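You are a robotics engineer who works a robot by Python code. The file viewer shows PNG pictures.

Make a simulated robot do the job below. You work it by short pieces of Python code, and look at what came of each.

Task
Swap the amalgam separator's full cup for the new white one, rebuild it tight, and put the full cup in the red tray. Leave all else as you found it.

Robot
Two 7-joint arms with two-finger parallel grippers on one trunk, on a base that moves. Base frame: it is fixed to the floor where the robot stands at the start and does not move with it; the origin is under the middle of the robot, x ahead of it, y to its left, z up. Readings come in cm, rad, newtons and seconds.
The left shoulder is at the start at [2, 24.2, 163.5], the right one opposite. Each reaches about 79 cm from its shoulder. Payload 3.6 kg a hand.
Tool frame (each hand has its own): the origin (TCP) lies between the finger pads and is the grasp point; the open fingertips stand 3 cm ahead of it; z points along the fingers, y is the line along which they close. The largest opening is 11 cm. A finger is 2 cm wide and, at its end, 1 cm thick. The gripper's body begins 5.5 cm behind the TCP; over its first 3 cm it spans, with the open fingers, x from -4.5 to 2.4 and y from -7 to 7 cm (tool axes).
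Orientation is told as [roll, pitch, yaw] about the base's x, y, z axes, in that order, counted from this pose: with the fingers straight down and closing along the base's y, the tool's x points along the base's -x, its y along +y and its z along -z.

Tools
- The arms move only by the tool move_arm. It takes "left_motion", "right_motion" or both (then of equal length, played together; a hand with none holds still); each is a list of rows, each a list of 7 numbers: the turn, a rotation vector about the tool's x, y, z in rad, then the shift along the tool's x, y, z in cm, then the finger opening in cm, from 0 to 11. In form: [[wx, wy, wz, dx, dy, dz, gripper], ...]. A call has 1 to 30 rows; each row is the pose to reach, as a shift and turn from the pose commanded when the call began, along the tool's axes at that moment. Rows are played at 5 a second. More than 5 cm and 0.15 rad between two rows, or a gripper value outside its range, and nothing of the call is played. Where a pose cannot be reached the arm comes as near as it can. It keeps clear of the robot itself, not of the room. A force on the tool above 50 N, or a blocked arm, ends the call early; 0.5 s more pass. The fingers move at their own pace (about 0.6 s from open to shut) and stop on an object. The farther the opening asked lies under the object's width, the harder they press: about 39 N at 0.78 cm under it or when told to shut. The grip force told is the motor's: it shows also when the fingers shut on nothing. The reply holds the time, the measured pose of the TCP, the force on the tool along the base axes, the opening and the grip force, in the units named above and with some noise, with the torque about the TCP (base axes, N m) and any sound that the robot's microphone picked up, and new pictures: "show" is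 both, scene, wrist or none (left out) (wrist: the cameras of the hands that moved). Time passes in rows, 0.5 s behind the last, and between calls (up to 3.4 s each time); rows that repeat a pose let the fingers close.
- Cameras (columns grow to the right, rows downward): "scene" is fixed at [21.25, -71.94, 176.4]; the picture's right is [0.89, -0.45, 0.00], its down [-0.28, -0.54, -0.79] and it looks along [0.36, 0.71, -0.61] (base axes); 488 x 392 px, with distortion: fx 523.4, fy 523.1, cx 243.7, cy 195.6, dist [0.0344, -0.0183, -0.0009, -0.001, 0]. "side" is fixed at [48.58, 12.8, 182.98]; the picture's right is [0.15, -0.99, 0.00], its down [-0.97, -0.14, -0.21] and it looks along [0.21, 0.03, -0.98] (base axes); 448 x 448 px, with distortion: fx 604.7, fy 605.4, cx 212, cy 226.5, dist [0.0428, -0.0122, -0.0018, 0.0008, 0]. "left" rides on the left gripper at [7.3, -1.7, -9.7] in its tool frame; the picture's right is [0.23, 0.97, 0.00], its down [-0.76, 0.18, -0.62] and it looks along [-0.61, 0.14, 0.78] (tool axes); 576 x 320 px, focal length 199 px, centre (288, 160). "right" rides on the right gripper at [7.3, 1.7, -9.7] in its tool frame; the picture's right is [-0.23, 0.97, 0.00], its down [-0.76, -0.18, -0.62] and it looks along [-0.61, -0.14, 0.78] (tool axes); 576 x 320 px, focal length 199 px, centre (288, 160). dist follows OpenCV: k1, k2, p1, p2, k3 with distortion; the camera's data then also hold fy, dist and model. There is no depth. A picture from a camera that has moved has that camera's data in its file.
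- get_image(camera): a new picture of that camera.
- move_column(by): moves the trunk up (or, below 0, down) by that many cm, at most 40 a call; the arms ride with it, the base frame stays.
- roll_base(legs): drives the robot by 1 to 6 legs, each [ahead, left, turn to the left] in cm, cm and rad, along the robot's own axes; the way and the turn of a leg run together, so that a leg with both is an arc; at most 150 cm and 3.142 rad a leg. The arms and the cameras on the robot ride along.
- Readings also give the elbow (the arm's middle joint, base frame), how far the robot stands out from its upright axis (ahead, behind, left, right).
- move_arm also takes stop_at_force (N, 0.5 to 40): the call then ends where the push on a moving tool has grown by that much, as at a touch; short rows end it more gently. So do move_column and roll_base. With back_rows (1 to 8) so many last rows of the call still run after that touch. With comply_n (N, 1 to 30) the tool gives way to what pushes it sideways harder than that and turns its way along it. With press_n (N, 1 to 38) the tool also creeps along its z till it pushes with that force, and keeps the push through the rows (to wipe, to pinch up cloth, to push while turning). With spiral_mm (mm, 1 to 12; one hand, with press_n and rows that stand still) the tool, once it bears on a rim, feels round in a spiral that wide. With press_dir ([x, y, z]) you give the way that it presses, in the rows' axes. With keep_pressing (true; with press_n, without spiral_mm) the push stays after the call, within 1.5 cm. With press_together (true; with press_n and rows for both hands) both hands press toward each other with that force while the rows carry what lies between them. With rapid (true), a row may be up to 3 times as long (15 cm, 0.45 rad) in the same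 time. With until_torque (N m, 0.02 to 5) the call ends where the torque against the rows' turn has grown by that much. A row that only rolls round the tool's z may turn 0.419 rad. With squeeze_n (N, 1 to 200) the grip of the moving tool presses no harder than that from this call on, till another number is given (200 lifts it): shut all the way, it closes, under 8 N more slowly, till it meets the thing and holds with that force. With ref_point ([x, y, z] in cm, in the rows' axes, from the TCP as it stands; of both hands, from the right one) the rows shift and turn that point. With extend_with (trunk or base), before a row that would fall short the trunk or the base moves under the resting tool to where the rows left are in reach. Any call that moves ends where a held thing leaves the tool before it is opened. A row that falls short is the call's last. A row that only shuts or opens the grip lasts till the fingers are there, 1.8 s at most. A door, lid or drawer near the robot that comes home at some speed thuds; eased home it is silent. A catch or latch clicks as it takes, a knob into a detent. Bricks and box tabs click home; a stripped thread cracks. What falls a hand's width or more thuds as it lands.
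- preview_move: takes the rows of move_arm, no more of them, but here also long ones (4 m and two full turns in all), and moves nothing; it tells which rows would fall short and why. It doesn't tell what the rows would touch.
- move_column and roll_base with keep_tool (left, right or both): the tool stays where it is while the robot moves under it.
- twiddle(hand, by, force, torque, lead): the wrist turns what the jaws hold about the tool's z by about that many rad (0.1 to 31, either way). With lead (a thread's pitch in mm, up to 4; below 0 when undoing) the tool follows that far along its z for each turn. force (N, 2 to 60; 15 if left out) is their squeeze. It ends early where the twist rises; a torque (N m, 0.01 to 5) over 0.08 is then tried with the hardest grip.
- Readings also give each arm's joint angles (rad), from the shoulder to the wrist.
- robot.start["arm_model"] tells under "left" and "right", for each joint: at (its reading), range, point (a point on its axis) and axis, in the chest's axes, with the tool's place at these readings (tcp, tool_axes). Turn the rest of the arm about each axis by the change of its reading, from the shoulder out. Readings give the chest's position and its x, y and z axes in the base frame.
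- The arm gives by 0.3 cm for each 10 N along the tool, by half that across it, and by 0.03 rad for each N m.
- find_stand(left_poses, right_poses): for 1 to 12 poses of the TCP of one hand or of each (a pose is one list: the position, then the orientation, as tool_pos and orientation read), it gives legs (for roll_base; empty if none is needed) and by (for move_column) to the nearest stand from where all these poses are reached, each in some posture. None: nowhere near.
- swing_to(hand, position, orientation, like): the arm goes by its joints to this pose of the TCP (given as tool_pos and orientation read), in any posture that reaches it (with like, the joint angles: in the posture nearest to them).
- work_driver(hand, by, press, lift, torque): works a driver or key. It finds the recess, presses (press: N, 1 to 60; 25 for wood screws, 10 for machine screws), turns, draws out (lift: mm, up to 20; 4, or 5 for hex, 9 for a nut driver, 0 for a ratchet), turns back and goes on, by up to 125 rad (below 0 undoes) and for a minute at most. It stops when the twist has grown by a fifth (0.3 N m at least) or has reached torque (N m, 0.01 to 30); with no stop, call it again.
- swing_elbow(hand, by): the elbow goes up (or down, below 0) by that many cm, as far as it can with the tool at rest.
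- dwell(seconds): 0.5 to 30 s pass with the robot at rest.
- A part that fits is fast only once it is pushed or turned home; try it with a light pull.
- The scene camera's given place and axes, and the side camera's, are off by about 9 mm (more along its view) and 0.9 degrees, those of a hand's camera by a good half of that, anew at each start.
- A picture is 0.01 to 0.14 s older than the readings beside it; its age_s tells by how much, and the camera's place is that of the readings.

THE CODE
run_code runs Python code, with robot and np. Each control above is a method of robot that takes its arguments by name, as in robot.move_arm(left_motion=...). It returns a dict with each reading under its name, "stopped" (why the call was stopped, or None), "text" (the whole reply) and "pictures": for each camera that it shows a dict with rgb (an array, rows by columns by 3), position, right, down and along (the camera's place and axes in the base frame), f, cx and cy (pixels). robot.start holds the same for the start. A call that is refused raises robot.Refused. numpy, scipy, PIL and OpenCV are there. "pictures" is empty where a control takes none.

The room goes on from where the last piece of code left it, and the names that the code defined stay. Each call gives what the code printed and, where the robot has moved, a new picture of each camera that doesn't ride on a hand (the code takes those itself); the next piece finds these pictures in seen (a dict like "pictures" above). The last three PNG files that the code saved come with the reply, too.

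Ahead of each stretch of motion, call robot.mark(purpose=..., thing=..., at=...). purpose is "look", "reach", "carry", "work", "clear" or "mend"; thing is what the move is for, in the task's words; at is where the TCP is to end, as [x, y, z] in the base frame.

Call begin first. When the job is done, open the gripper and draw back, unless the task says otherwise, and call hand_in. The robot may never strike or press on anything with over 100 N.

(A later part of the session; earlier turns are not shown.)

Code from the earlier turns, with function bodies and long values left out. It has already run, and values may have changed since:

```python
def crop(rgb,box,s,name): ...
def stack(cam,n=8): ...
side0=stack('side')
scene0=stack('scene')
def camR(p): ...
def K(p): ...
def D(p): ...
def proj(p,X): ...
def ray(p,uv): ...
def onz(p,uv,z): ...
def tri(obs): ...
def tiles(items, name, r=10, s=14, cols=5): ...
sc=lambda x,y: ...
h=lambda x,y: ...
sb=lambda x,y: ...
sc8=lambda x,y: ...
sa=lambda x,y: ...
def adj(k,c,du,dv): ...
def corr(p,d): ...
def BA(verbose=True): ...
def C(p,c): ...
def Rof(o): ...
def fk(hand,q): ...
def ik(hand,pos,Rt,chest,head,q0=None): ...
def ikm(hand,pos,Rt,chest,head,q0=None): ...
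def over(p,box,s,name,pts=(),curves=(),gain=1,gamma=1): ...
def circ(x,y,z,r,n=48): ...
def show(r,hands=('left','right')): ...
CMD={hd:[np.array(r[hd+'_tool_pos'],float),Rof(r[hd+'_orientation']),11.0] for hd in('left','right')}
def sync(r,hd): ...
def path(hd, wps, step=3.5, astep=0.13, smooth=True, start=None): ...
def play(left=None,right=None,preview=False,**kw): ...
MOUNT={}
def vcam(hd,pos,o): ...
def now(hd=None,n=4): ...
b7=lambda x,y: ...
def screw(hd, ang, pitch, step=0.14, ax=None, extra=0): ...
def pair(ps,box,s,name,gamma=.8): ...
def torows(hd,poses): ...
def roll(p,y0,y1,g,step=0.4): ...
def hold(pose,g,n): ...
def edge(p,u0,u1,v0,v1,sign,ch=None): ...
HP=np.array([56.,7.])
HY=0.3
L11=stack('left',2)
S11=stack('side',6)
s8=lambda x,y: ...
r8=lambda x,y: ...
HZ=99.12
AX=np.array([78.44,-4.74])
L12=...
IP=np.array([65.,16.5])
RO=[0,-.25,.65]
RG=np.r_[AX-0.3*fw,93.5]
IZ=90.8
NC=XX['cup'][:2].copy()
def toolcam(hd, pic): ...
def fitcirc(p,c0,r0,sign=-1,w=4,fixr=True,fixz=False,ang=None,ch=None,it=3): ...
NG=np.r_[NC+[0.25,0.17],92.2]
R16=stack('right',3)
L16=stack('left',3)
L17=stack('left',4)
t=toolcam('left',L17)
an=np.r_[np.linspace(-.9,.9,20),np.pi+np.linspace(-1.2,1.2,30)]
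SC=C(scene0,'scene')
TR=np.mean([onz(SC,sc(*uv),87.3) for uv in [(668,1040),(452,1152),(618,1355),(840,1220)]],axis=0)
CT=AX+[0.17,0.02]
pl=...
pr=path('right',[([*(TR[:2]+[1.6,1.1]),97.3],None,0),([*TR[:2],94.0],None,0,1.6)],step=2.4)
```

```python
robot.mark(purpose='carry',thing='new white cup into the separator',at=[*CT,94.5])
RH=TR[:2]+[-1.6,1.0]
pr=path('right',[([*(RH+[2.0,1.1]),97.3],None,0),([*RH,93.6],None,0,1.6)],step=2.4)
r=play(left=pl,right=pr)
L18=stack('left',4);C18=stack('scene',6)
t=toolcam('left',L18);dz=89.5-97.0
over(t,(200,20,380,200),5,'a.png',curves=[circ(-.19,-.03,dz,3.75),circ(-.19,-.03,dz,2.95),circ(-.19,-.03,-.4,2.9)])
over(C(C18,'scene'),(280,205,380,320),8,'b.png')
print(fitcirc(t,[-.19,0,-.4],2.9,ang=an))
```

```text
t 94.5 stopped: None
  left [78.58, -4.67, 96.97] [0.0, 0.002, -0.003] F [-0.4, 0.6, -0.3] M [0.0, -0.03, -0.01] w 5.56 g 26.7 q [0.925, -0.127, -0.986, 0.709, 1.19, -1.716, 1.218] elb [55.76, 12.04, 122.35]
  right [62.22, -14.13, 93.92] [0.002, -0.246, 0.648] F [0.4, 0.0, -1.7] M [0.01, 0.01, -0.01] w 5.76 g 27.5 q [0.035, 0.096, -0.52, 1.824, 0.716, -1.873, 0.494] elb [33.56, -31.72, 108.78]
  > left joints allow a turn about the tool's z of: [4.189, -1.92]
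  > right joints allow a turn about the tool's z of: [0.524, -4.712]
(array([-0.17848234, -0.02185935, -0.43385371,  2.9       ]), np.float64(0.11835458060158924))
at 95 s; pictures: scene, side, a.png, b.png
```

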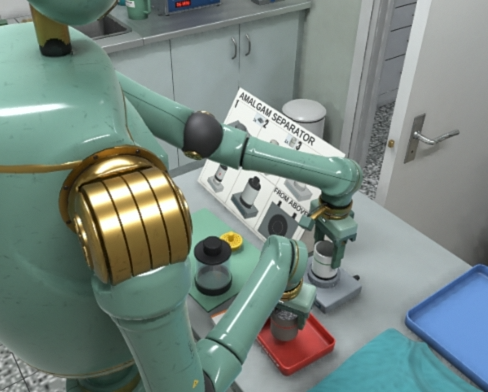

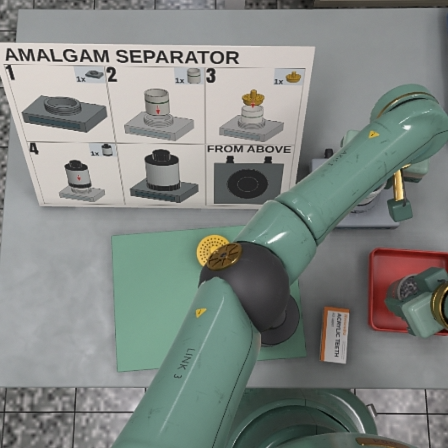

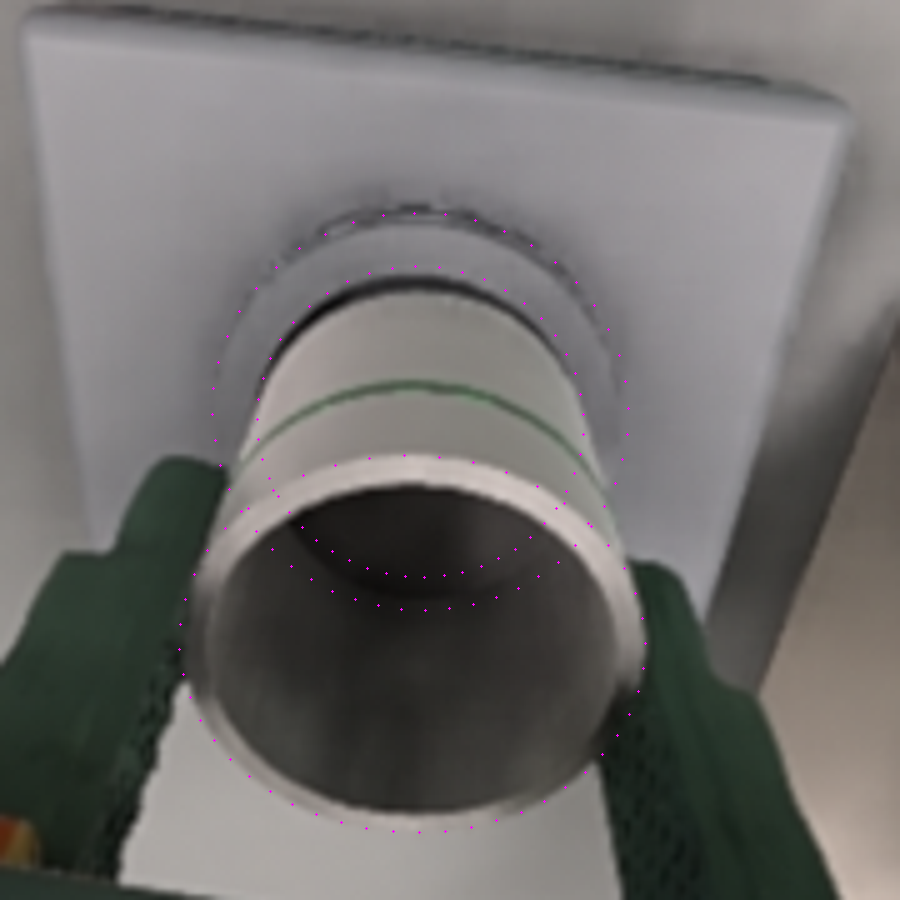

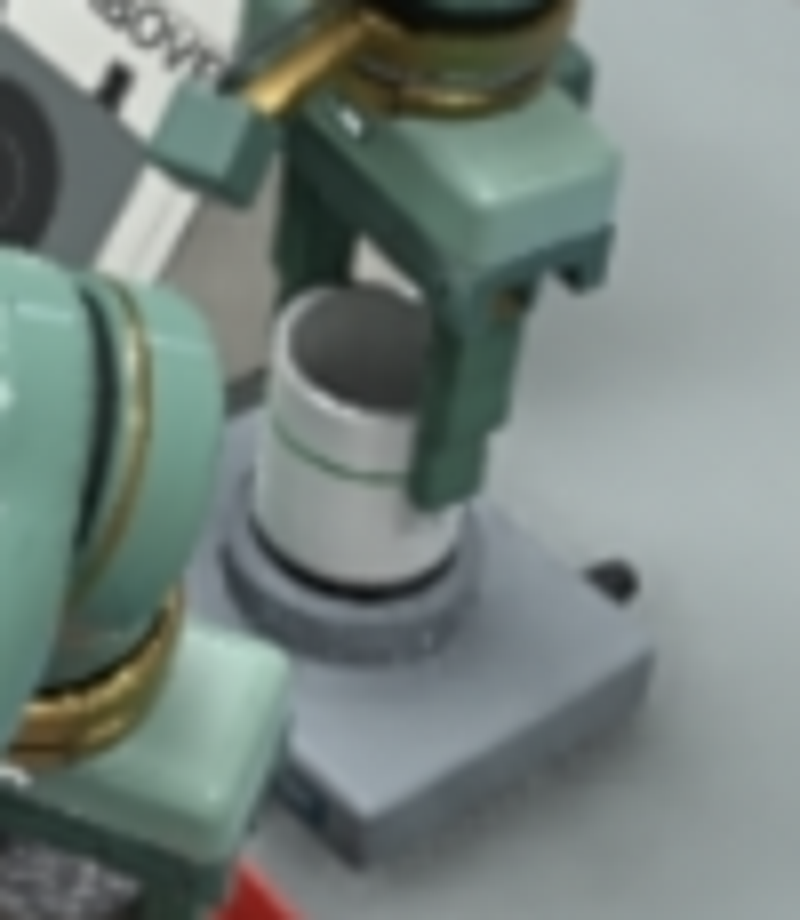

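```python
t2=toolcam('left',L12)
for z in(-7.8,-8.0,-8.2):
    print('L12',z,fitcirc(t2,[0,0,z],2.95,sign=1,fixz=True,ang=np.pi+np.linspace(-1.0,1.2,30),w=3))
for z in(-7.2,-7.4,-7.6):
    print('L18',z,fitcirc(t,[0,-.1,z],2.95,sign=1,fixz=True,ang=np.pi+np.linspace(-.8,1.2,30),w=2.5))
print('band',fitcirc(t,[-.19,0,-2.5],2.9,sign=1,fixz=True,ang=np.pi+np.linspace(-.8,1.2,30),w=2.5,ch=[1,0,0]))
```

```text
L12 -7.8 (array([ 8.07942096e-02,  2.43674685e-03, -7.80000000e+00,  2.95000000e+00]), np.float64(0.09939567805823009))
L12 -8.0 (array([ 0.13092482,  0.01675023, -8.        ,  2.95      ]), np.float64(0.07779595708570133))
L12 -8.2 (array([ 0.1785853 ,  0.03287979, -8.2       ,  2.95      ]), np.float64(0.08863571813070997))
L18 -7.2 (array([-0.12104179, -0.06778679, -7.2       ,  2.95      ]), np.float64(0.09564264282163884))
L18 -7.4 (array([-0.06993236, -0.06382376, -7.4       ,  2.95      ]), np.float64(0.0913930056798164))
L18 -7.6 (array([-0.01800918, -0.05633968, -7.6       ,  2.95      ]), np.float64(0.09981311397855547))
band (array([-0.22485585, -0.03506436, -2.5       ,  2.9       ]), np.float64(0.08674865848581431))
at 95 s; pictures: none, as the robot has not moved
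```

```python
CT=CT+[0.03,-0.05]
r=play(left=path('left',[([*CT,96.7],None,0),([*CT,93.9],None,0)],step=0.25,smooth=False),stop_at_force=10)
L19=stack('left',4);C19=stack('scene',6)
t=toolcam('left',L19)
over(t,(200,20,380,200),5,'a.png');over(C(C19,'scene'),(280,205,380,320),8,'b.png',curves=[circ(*AX,94,2.9)])
print(fitcirc(t,[-.19,0,-.4],2.9,ang=an))
```

```text
t 97.8 stopped: stopped in row 13 (left hand): the force on the tool changed by as much as was asked; the commanded pose now lies on the row's line, as far along as the tool got
  left [78.61, -4.83, 94.38] [0.002, 0.004, -0.003] F [-0.9, 2.0, 1.3] M [0.06, 0.04, -0.01] w 5.56 g 27.6 q [0.944, -0.199, -0.998, 0.508, 1.138, -1.564, 1.093] elb [55.59, 9.76, 123.0]
  > left joints allow a turn about the tool's z of: [4.014, -1.92]
  > stopped in row 13 (left hand): the force on the tool changed by as much as was asked; the commanded pose now lies on the row's line, as far along as the tool got
(array([-0.19287897, -0.02931989, -0.39775419,  2.9       ]), np.float64(0.09082579642700564))
at 98 s; pictures: scene, side, a.png, b.png
```

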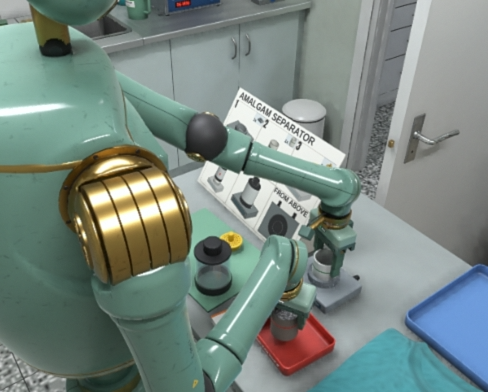

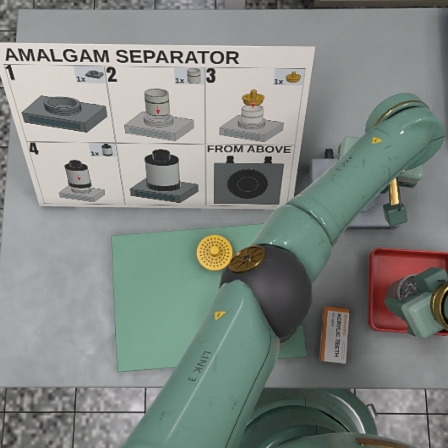

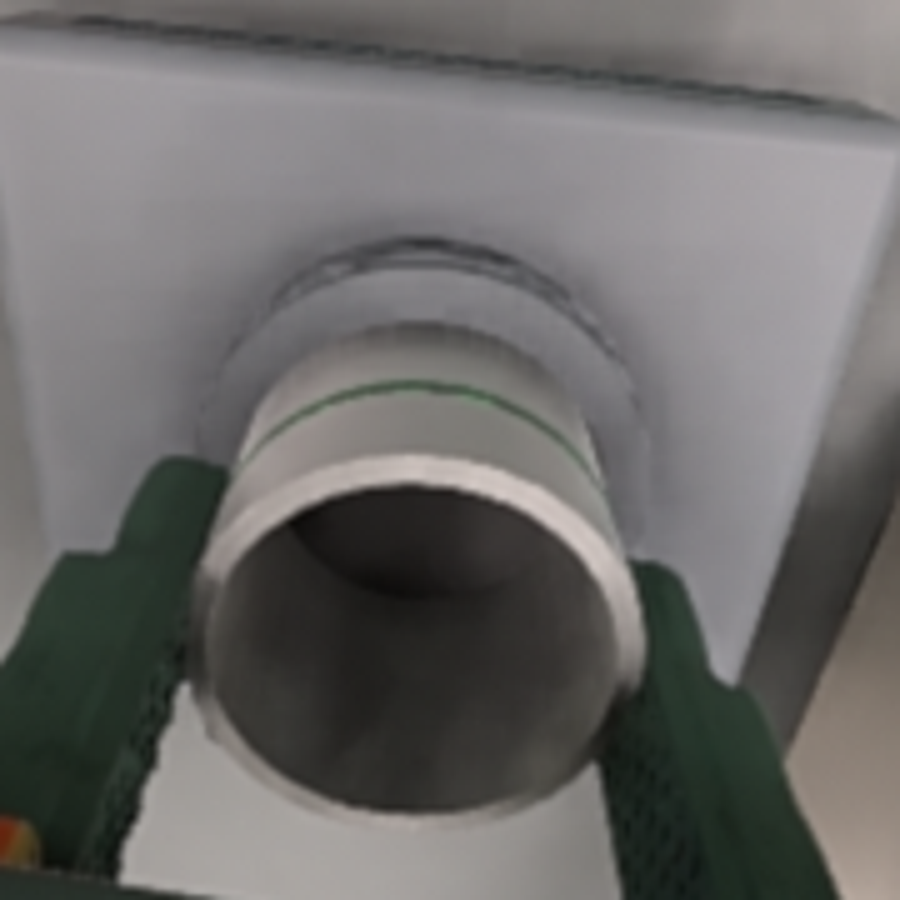

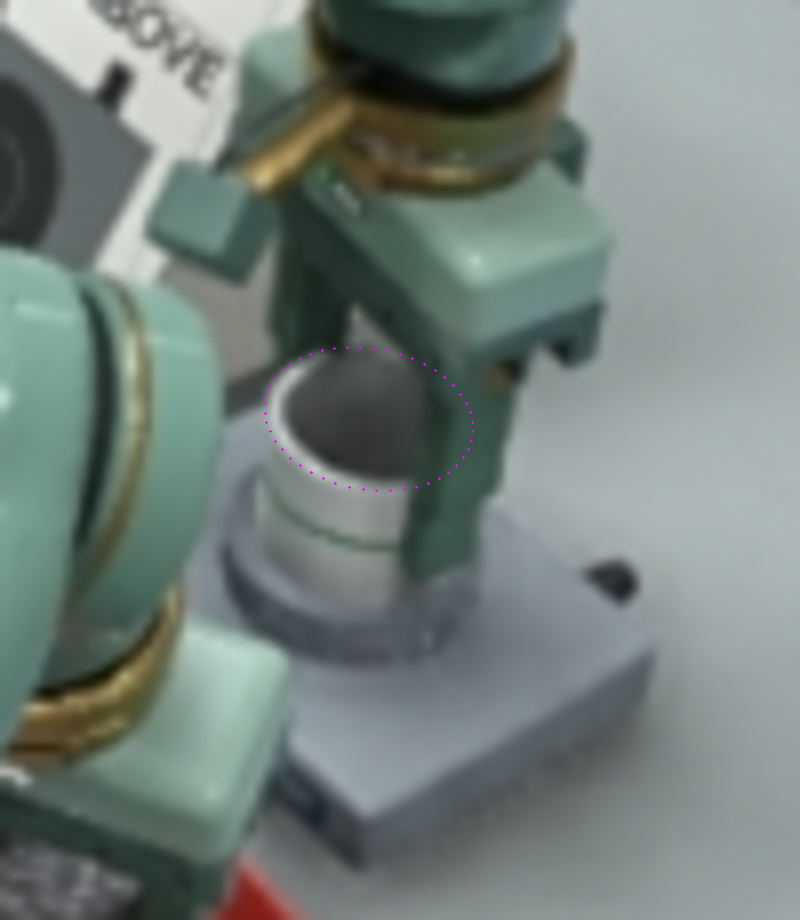

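```python
CMD['left']=[np.array([*CT,94.4]),Rof([0,0,0]),0]
robot.mark(purpose='clear',thing='new white cup',at=[*CT,98.5])
r=play(left=hold(CMD['left'],7.8,1))
robot.mark(purpose='reach',thing='yellow sieve',at=[*IP,IZ])
pl=path('left',[([*CT,98.7],None,7.8,2.2),([74,2,98.7],None,7),([65.7,15.3,95.5],None,4.2),([*IP,93.2],None,4,2),([*IP,IZ],None,3.6,1.2)])
r=play(left=pl,preview=True)
if 'every row' in r['text']:
    r=play(left=pl)
    L20=stack('left',3);t=toolcam('left',L20)
    x,e=fitcirc(t,[0,0,-3.3],2.9,ch=[1,-.3,-.7],ang=np.r_[np.linspace(-.6,.6,15),np.pi+np.linspace(-1,1,20)],w=6);print(x,e)
    over(t,(200,20,380,200),5,'a.png',curves=[circ(*x)])
```

```text
t 98.6 stopped: None
  left [78.62, -4.83, 94.46] [0.002, 0.004, -0.003] F [-0.4, 0.1, -1.0] M [0.02, -0.01, -0.02] w 7.75 g 0.1 q [0.944, -0.202, -1.0, 0.504, 1.138, -1.56, 1.093] elb [55.7, 9.95, 123.04]
  > left joints allow a turn about the tool's z of: [4.014, -1.92]
14 rows: every row is in reach
t 101.8 stopped: None
  left [64.93, 16.47, 90.64] [0.002, 0.004, -0.003] F [-0.5, 0.4, 0.4] M [0.02, -0.05, -0.01] w 3.54 g 0.0 q [0.393, 0.578, -0.85, 1.609, 1.204, -1.759, 1.253] elb [42.28, 33.79, 115.44]
  > left joints allow a turn about the tool's z of: [4.363, -2.269]
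[ 0.04330557 -0.08197096 -3.20757893  2.9       ] 0.13527022837425579
at 102 s; pictures: scene, side, a.png
```

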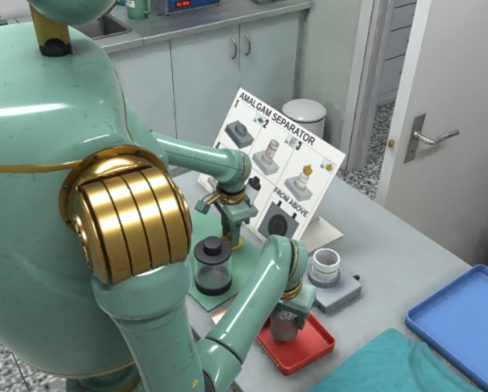

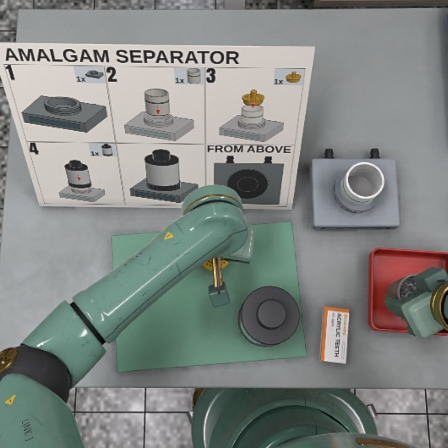

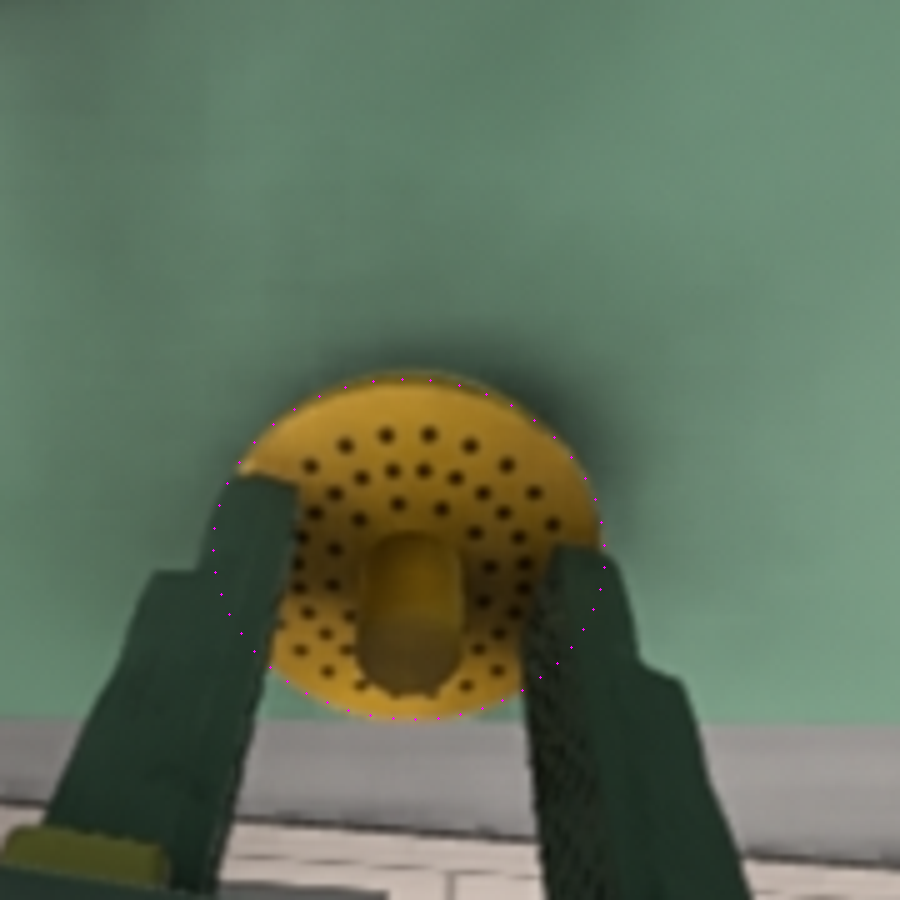

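```python
S20=stack('side',6)
print('new rim',fitcirc(C(S20,'side'),[*AX,94],2.9,fixz=True,w=2,ang=np.linspace(-2.2,.9,30)),'old sieve',fitcirc(C(S11,'side'),[*AX,94.3],2.9,fixz=True,w=2,ch=[.5,.5,-1]))
r=play(left=hold(CMD['left'],0,2),squeeze_n=25)
robot.mark(purpose='carry',thing='yellow sieve into the new cup',at=[*AX,97.7])
pl=path('left',[([*IP,94],None,0,2),([66.5,14,98.5],None,0),([74.5,1,101.8],[0,0,.3],0),([*(AX+[-.6,.9]),101.6],None,0,2.2),([*AX,101.1],None,0,1),([*AX,100.3],None,0,.7)],step=3.2)
r=play(left=pl,preview=True)
if 'every row' in r['text']:
    r=play(left=pl)
    L21=stack('left',3);t=toolcam('left',L21);C21=stack('scene',6)
    x,e=fitcirc(t,[0,0,-3.3],2.9,ch=[.5,.5,-1],ang=np.r_[np.linspace(-.2,.2,8),np.pi+np.linspace(-1.7,1.7,40)]);print(x,e)
    y,e=fitcirc(t,[0,0,-6.15],2.9,fixz=True,ang=np.pi+np.linspace(-.8,1.2,30));print(y,e)
    over(t,(200,20,380,200),5,'a.png',curves=[circ(*x),circ(*y)]);over(C(C21,'scene'),(280,205,380,320),8,'b.png')
```

```text
new rim (array([78.52706987, -4.84967026, 94.        ,  2.9       ]), np.float64(0.08679959455562397)) old sieve (array([78.45181404, -4.79391638, 94.3       ,  2.9       ]), np.float64(0.09992728683318422))
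t 103.1 stopped: None
  left [64.95, 16.45, 90.72] [-0.003, 0.001, -0.002] F [-0.1, 0.4, 0.0] M [-0.01, 0.0, 0.01] w 1.38 g 22.8 q [0.391, 0.579, -0.848, 1.609, 1.199, -1.751, 1.25] elb [42.2, 33.73, 115.49]
  > left joints allow a turn about the tool's z of: [4.363, -2.269]
15 rows: every row is in reach
t 106.7 stopped: None
  left [78.36, -4.87, 100.09] [-0.001, 0.001, 0.299] F [0.4, -0.7, 0.1] M [-0.01, -0.04, 0.0] w 1.38 g 23.1 q [0.922, -0.087, -0.955, 0.866, 1.253, -1.874, 1.639] elb [55.95, 13.47, 122.56]
  > left joints allow a turn about the tool's z of: [4.538, -1.396]
[ 0.06007599 -0.03384021 -3.32538359  2.9       ] 0.32950117686173547
[ 0.07180169  0.05415224 -6.15        2.9       ] 0.13125481201231143
at 107 s; pictures: scene, side, a.png, b.png
```

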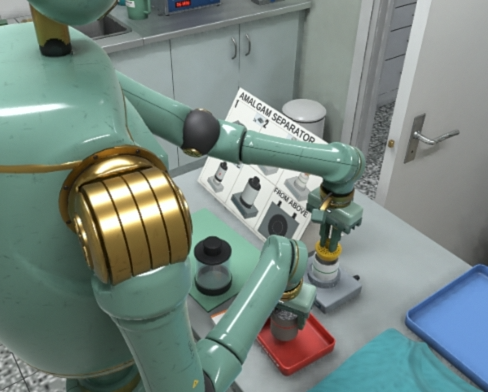

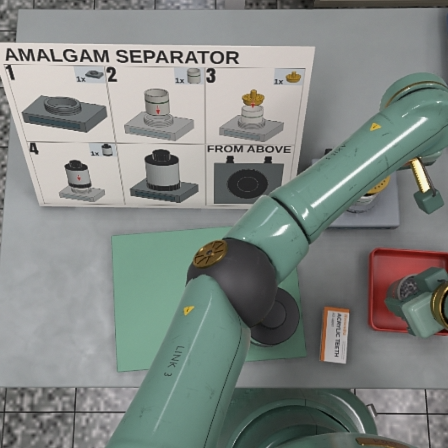

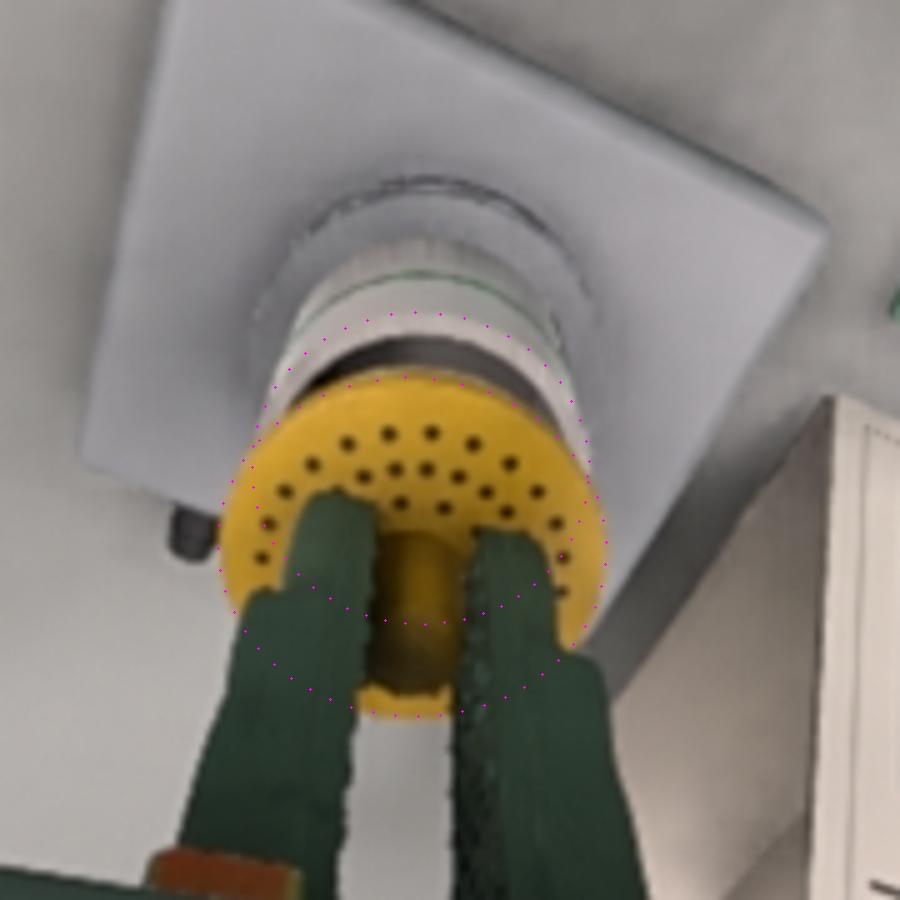

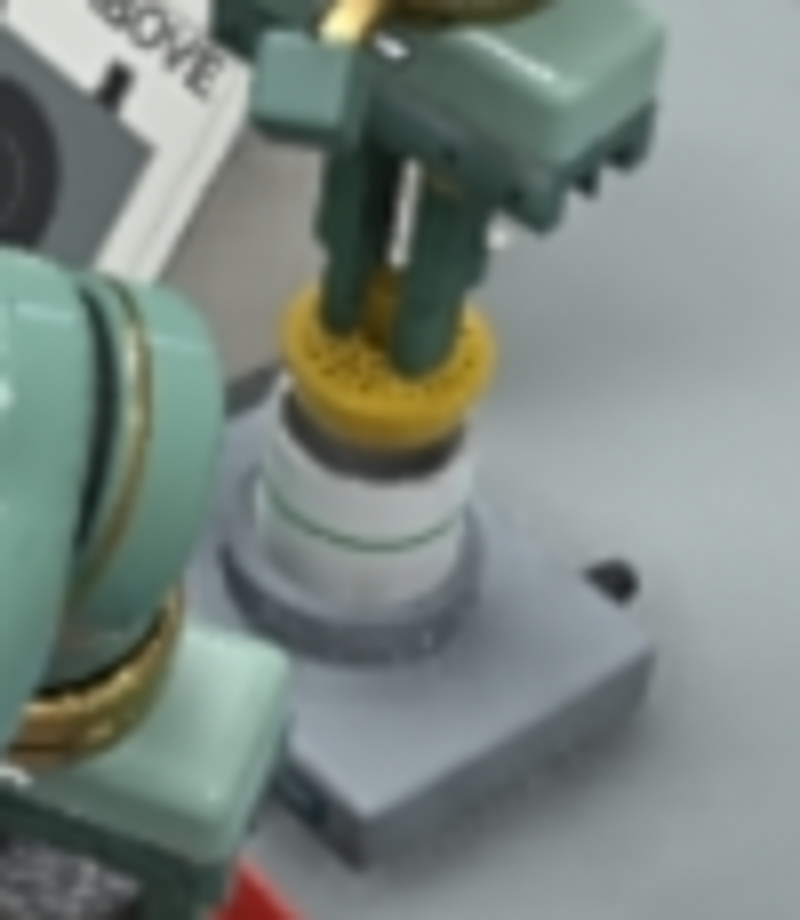

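```python
ST=AX+[0.0,0.06]
r=play(left=path('left',[([*ST,100.0],None,0),([*ST,97.1],None,0)],step=0.25,smooth=False),stop_at_force=8)
L22=stack('left',3);C22=stack('scene',6)
pair([L12,L22],(200,20,380,200),4,'a.png',gamma=1);over(C(C22,'scene'),(280,205,380,320),8,'b.png',curves=[circ(*AX,94.3,2.9)]);
```

```text
t 110.1 stopped: stopped in row 13 (left hand): the force on the tool changed by as much as was asked; the commanded pose now lies on the row's line, as far along as the tool got
  left [78.39, -4.74, 97.56] [-0.001, 0.0, 0.299] F [0.7, 0.4, 1.9] M [0.07, 0.01, 0.02] w 1.38 g 22.2 q [0.915, -0.117, -0.972, 0.754, 1.192, -1.752, 1.548] elb [55.66, 12.41, 122.47]
  > left joints allow a turn about the tool's z of: [4.538, -1.571]
  > stopped in row 13 (left hand): the force on the tool changed by as much as was asked; the commanded pose now lies on the row's line, as far along as the tool got
at 110 s; pictures: scene, side, a.png, b.png
```

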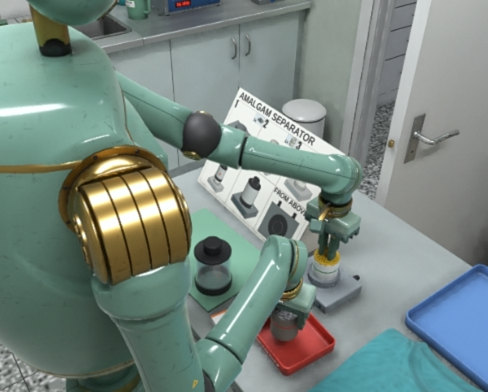

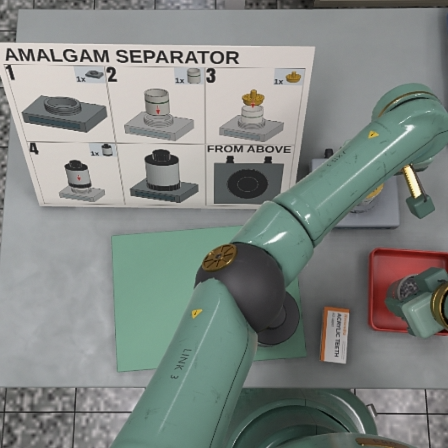

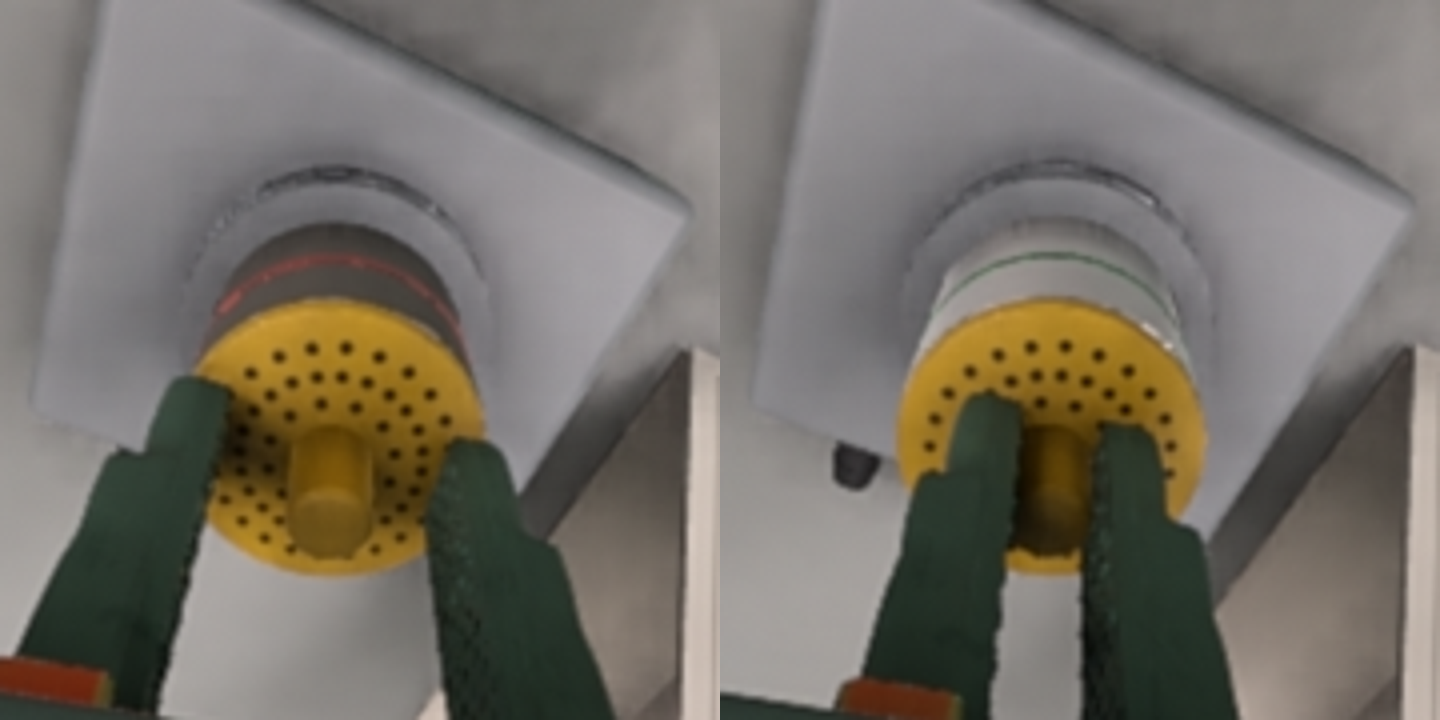

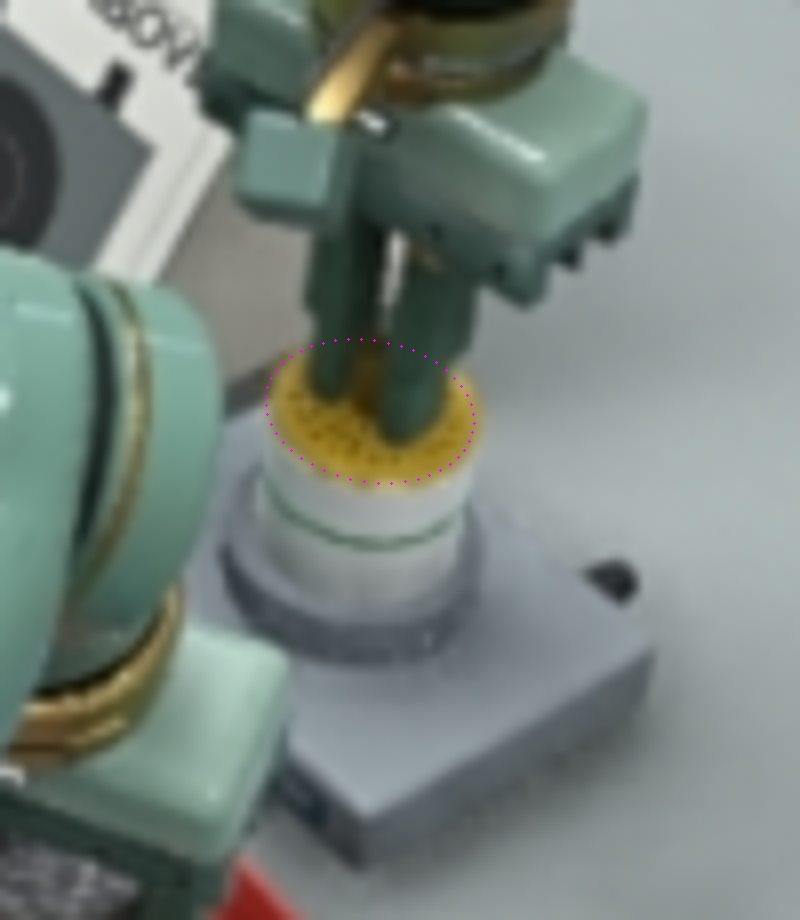

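```python
CMD['left']=[np.array([*ST,97.62]),Rof([0,0,.3]),0]
robot.mark(purpose='clear',thing='yellow sieve',at=[*ST,101])
r=play(left=hold(CMD['left'],3.8,1))
robot.mark(purpose='reach',thing='separator housing knob',at=[*HP,HZ])
pl=path('left',[([*ST,101],None,4,2),([74,-2.3,102.6],None,5),([*(HP+[1,-.5]),102.8],None,6.6),([*HP,101.6],None,6.6,1.4),([*HP,HZ],None,6.0,1.2)])
r=play(left=pl,preview=True)
if 'every row' in r['text']:
    r=play(left=pl)
    L23=stack('left',3);t=toolcam('left',L23);S23=stack('side',6)
    aa=np.pi+np.linspace(-1.3,1.5,40)
    print(fitcirc(toolcam('left',L11),[0,0,-3.9],4.2,sign=1,fixz=True,ang=aa),fitcirc(t,[0,0,-3.9],4.2,sign=1,fixz=True,ang=aa))
    pair([L11,L23],(200,20,380,200),4,'a.png');pair([S11,S23],(300,135,420,240),6,'b.png',gamma=1)
    print('sieve',fitcirc(C(S23,'side'),[*AX,94.3],2.9,fixz=True,w=2,ch=[.5,.5,-1]))
```

```text
t 111.3 stopped: None
  left [78.35, -4.7, 97.54] [0.001, 0.0, 0.299] F [-0.7, 1.6, 3.6] M [0.07, 0.07, 0.0] w 3.79 g 0.3 q [0.915, -0.117, -0.972, 0.752, 1.192, -1.752, 1.546] elb [55.66, 12.41, 122.47]
  > left joints allow a turn about the tool's z of: [4.538, -1.571]
14 rows: every row is in reach
t 114.7 stopped: None
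  left [55.97, 6.9, 98.99] [0.001, 0.003, 0.297] F [-0.7, 0.2, -0.2] M [0.01, -0.03, -0.03] w 6.08 g 0.0 q [0.382, 0.536, -1.005, 2.084, 1.396, -2.229, 2.218] elb [42.0, 32.01, 114.26]
  > left joints allow a turn about the tool's z of: [5.236, -1.222]
(array([-0.02942382, -0.00755158, -3.9       ,  4.2       ]), np.float64(0.18321997871708384)) (array([-0.01311895, -0.06243528, -3.9       ,  4.2       ]), np.float64(0.12213877469533718))
sieve (array([78.527124  , -4.73419816, 94.3       ,  2.9       ]), np.float64(0.09524057856525173))
at 115 s; pictures: scene, side, a.png, b.png
```

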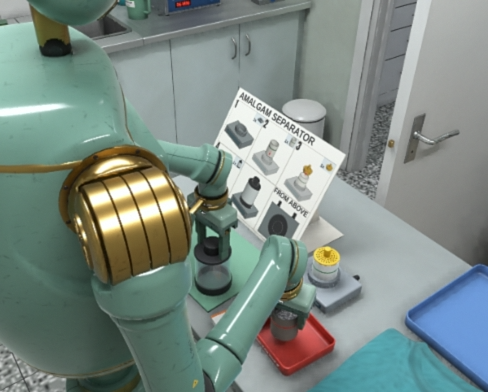

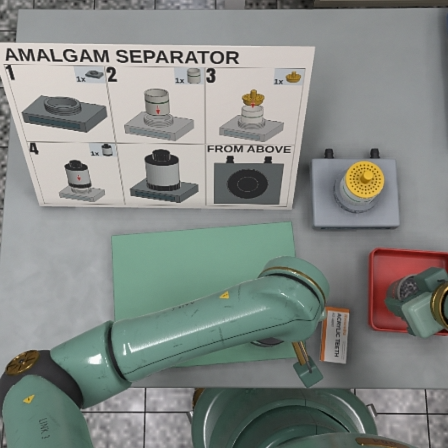

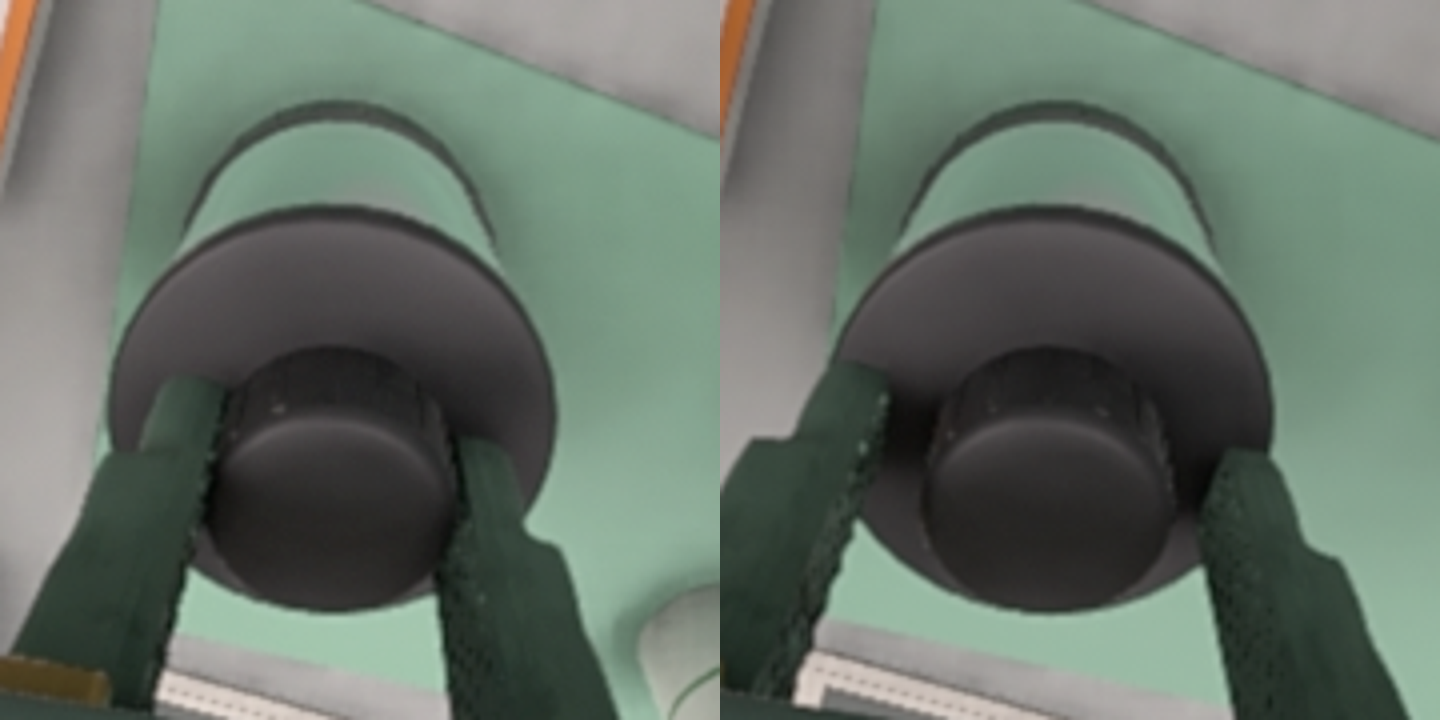

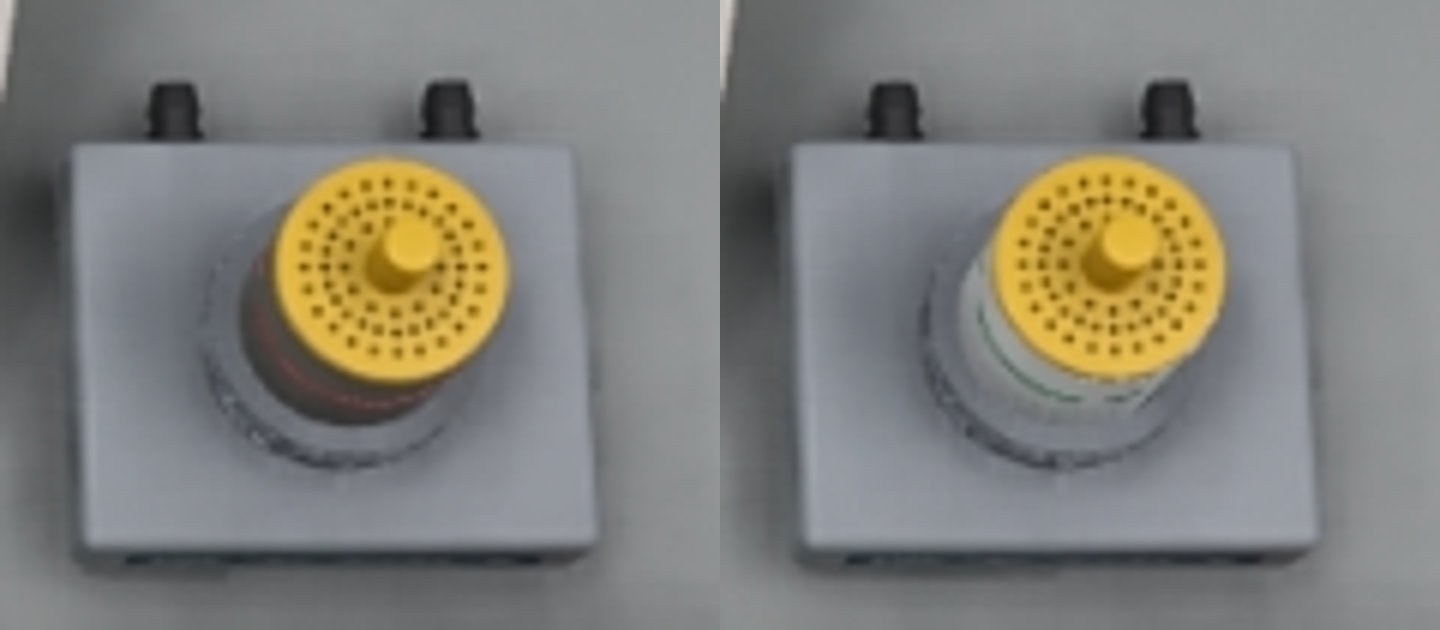

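```python
r=play(left=hold(CMD['left'],0,2),squeeze_n=200)
robot.mark(purpose='carry',thing='separator housing onto the base',at=[*AX,102.2])
pl=path('left',[([*HP,101.2],None,0,1.8),([62,4,103.5],[0,0,HY],0),([70.5,0,112.3],[0,0,.5],0),([*(AX+[-1,.6]),112.6],[0,0,.8],0,2.8),([*AX,112.0],[0,0,.9],0,1.2),([*AX,110],[0,0,1.0],0,1.4),([*AX,105.2],[0,0,1.3],0,1.6),([*AX,104.2],[0,0,1.4],0,.7)],step=3.2)
r=play(left=pl,preview=True)
if 'every row' in r['text']:
    r=play(left=pl)
    L24=stack('left',3);t=toolcam('left',L24);C24=stack('scene',6)
    print(fitcirc(t,[0,0,-3.9],4.2,sign=1,fixz=True,ang=aa))
    pair([L11,L24],(200,20,380,200),4,'a.png');over(C(C24,'scene'),(280,205,380,320),8,'b.png',curves=[circ(*AX,90.4,4.25)])
```

```text
t 115.7 stopped: None
  left [55.98, 6.87, 98.99] [0.001, 0.003, 0.297] F [-0.8, -0.6, 1.3] M [-0.02, -0.03, -0.05] w 4.04 g 38.7 q [0.382, 0.534, -1.005, 2.082, 1.398, -2.229, 2.218] elb [42.0, 32.01, 114.26]
  > left joints allow a turn about the tool's z of: [5.236, -1.222]
19 rows: every row is in reach
t 119.9 stopped: None
  left [78.55, -4.91, 104.01] [0.003, 0.006, 1.398] F [0.1, 0.3, -1.6] M [0.02, 0.02, -0.01] w 4.04 g 38.8 q [0.97, -0.045, -0.981, 0.974, 1.393, -2.002, 2.859] elb [56.86, 14.43, 123.43]
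  > left joints allow a turn about the tool's z of: [5.76, -0.175]
(array([-4.57882272e-02, -4.89108546e-04, -3.90000000e+00,  4.20000000e+00]), np.float64(0.19258164140351333))
at 120 s; pictures: scene, side, a.png, b.png
```

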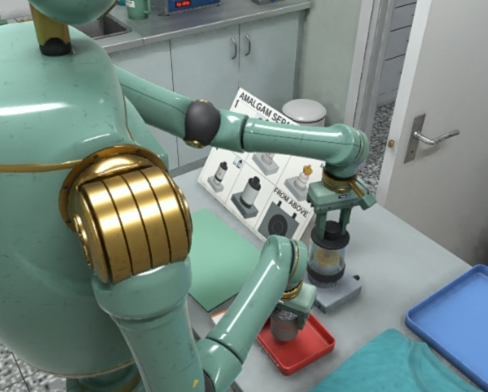

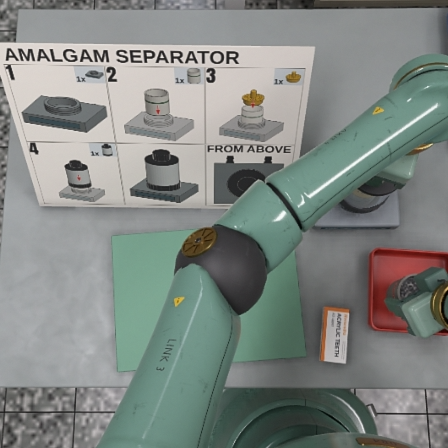

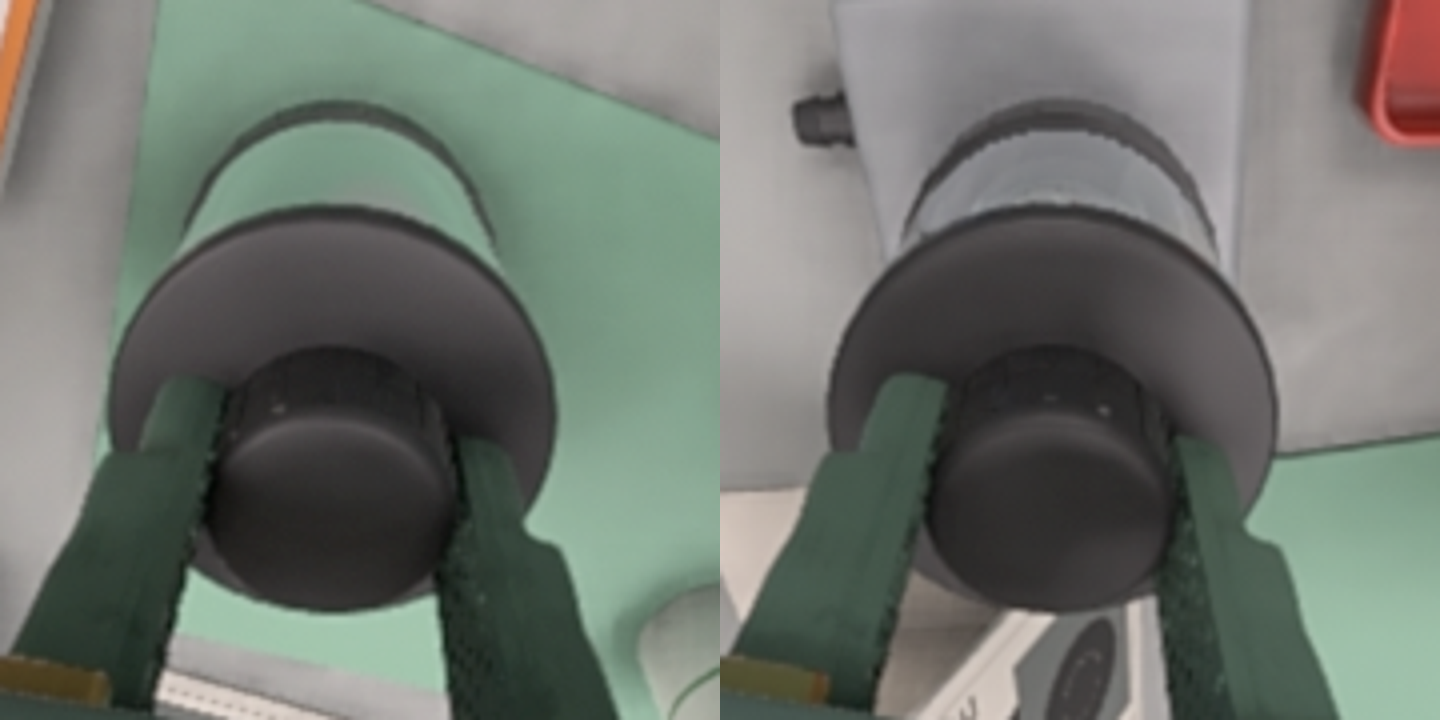

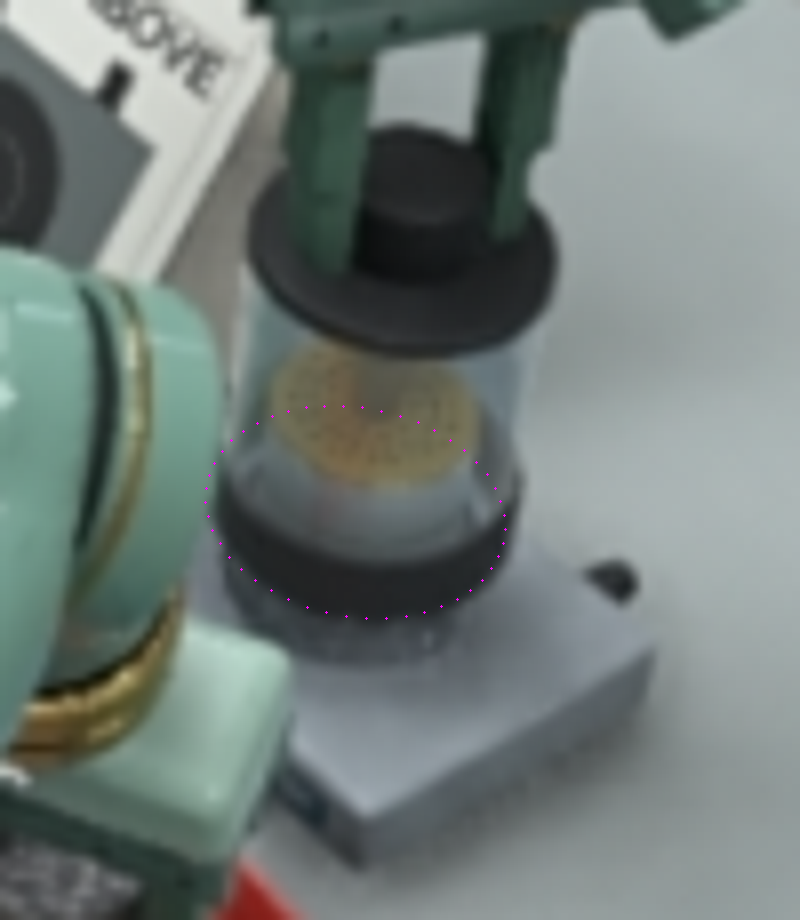

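```python
AX=np.array([78.45,-4.71])
r=play(left=path('left',[([*AX,103.9],None,0),([*AX,101.5],None,0)],step=0.25,smooth=False),stop_at_force=6)
C25=stack('scene',6);L25=stack('left',3)
pair([scene0,C25],(280,205,380,320),7,'b.png');pair([L24,L25],(200,20,380,200),4,'a.png')
```

```text
t 122.3 stopped: stopped in row 9 (left hand): the force on the tool changed by as much as was asked; the commanded pose now lies on the row's line, as far along as the tool got
  left [78.57, -4.7, 102.11] [0.002, 0.004, 1.398] F [-1.1, -0.3, -2.3] M [0.04, -0.13, 0.01] w 4.04 g 38.7 q [0.951, -0.054, -0.993, 0.93, 1.34, -1.929, 2.803] elb [56.66, 14.07, 123.02]
  > left joints allow a turn about the tool's z of: [5.76, -0.175]
  > stopped in row 9 (left hand): the force on the tool changed by as much as was asked; the commanded pose now lies on the row's line, as far along as the tool got
at 122 s; pictures: scene, side, b.png, a.png
```

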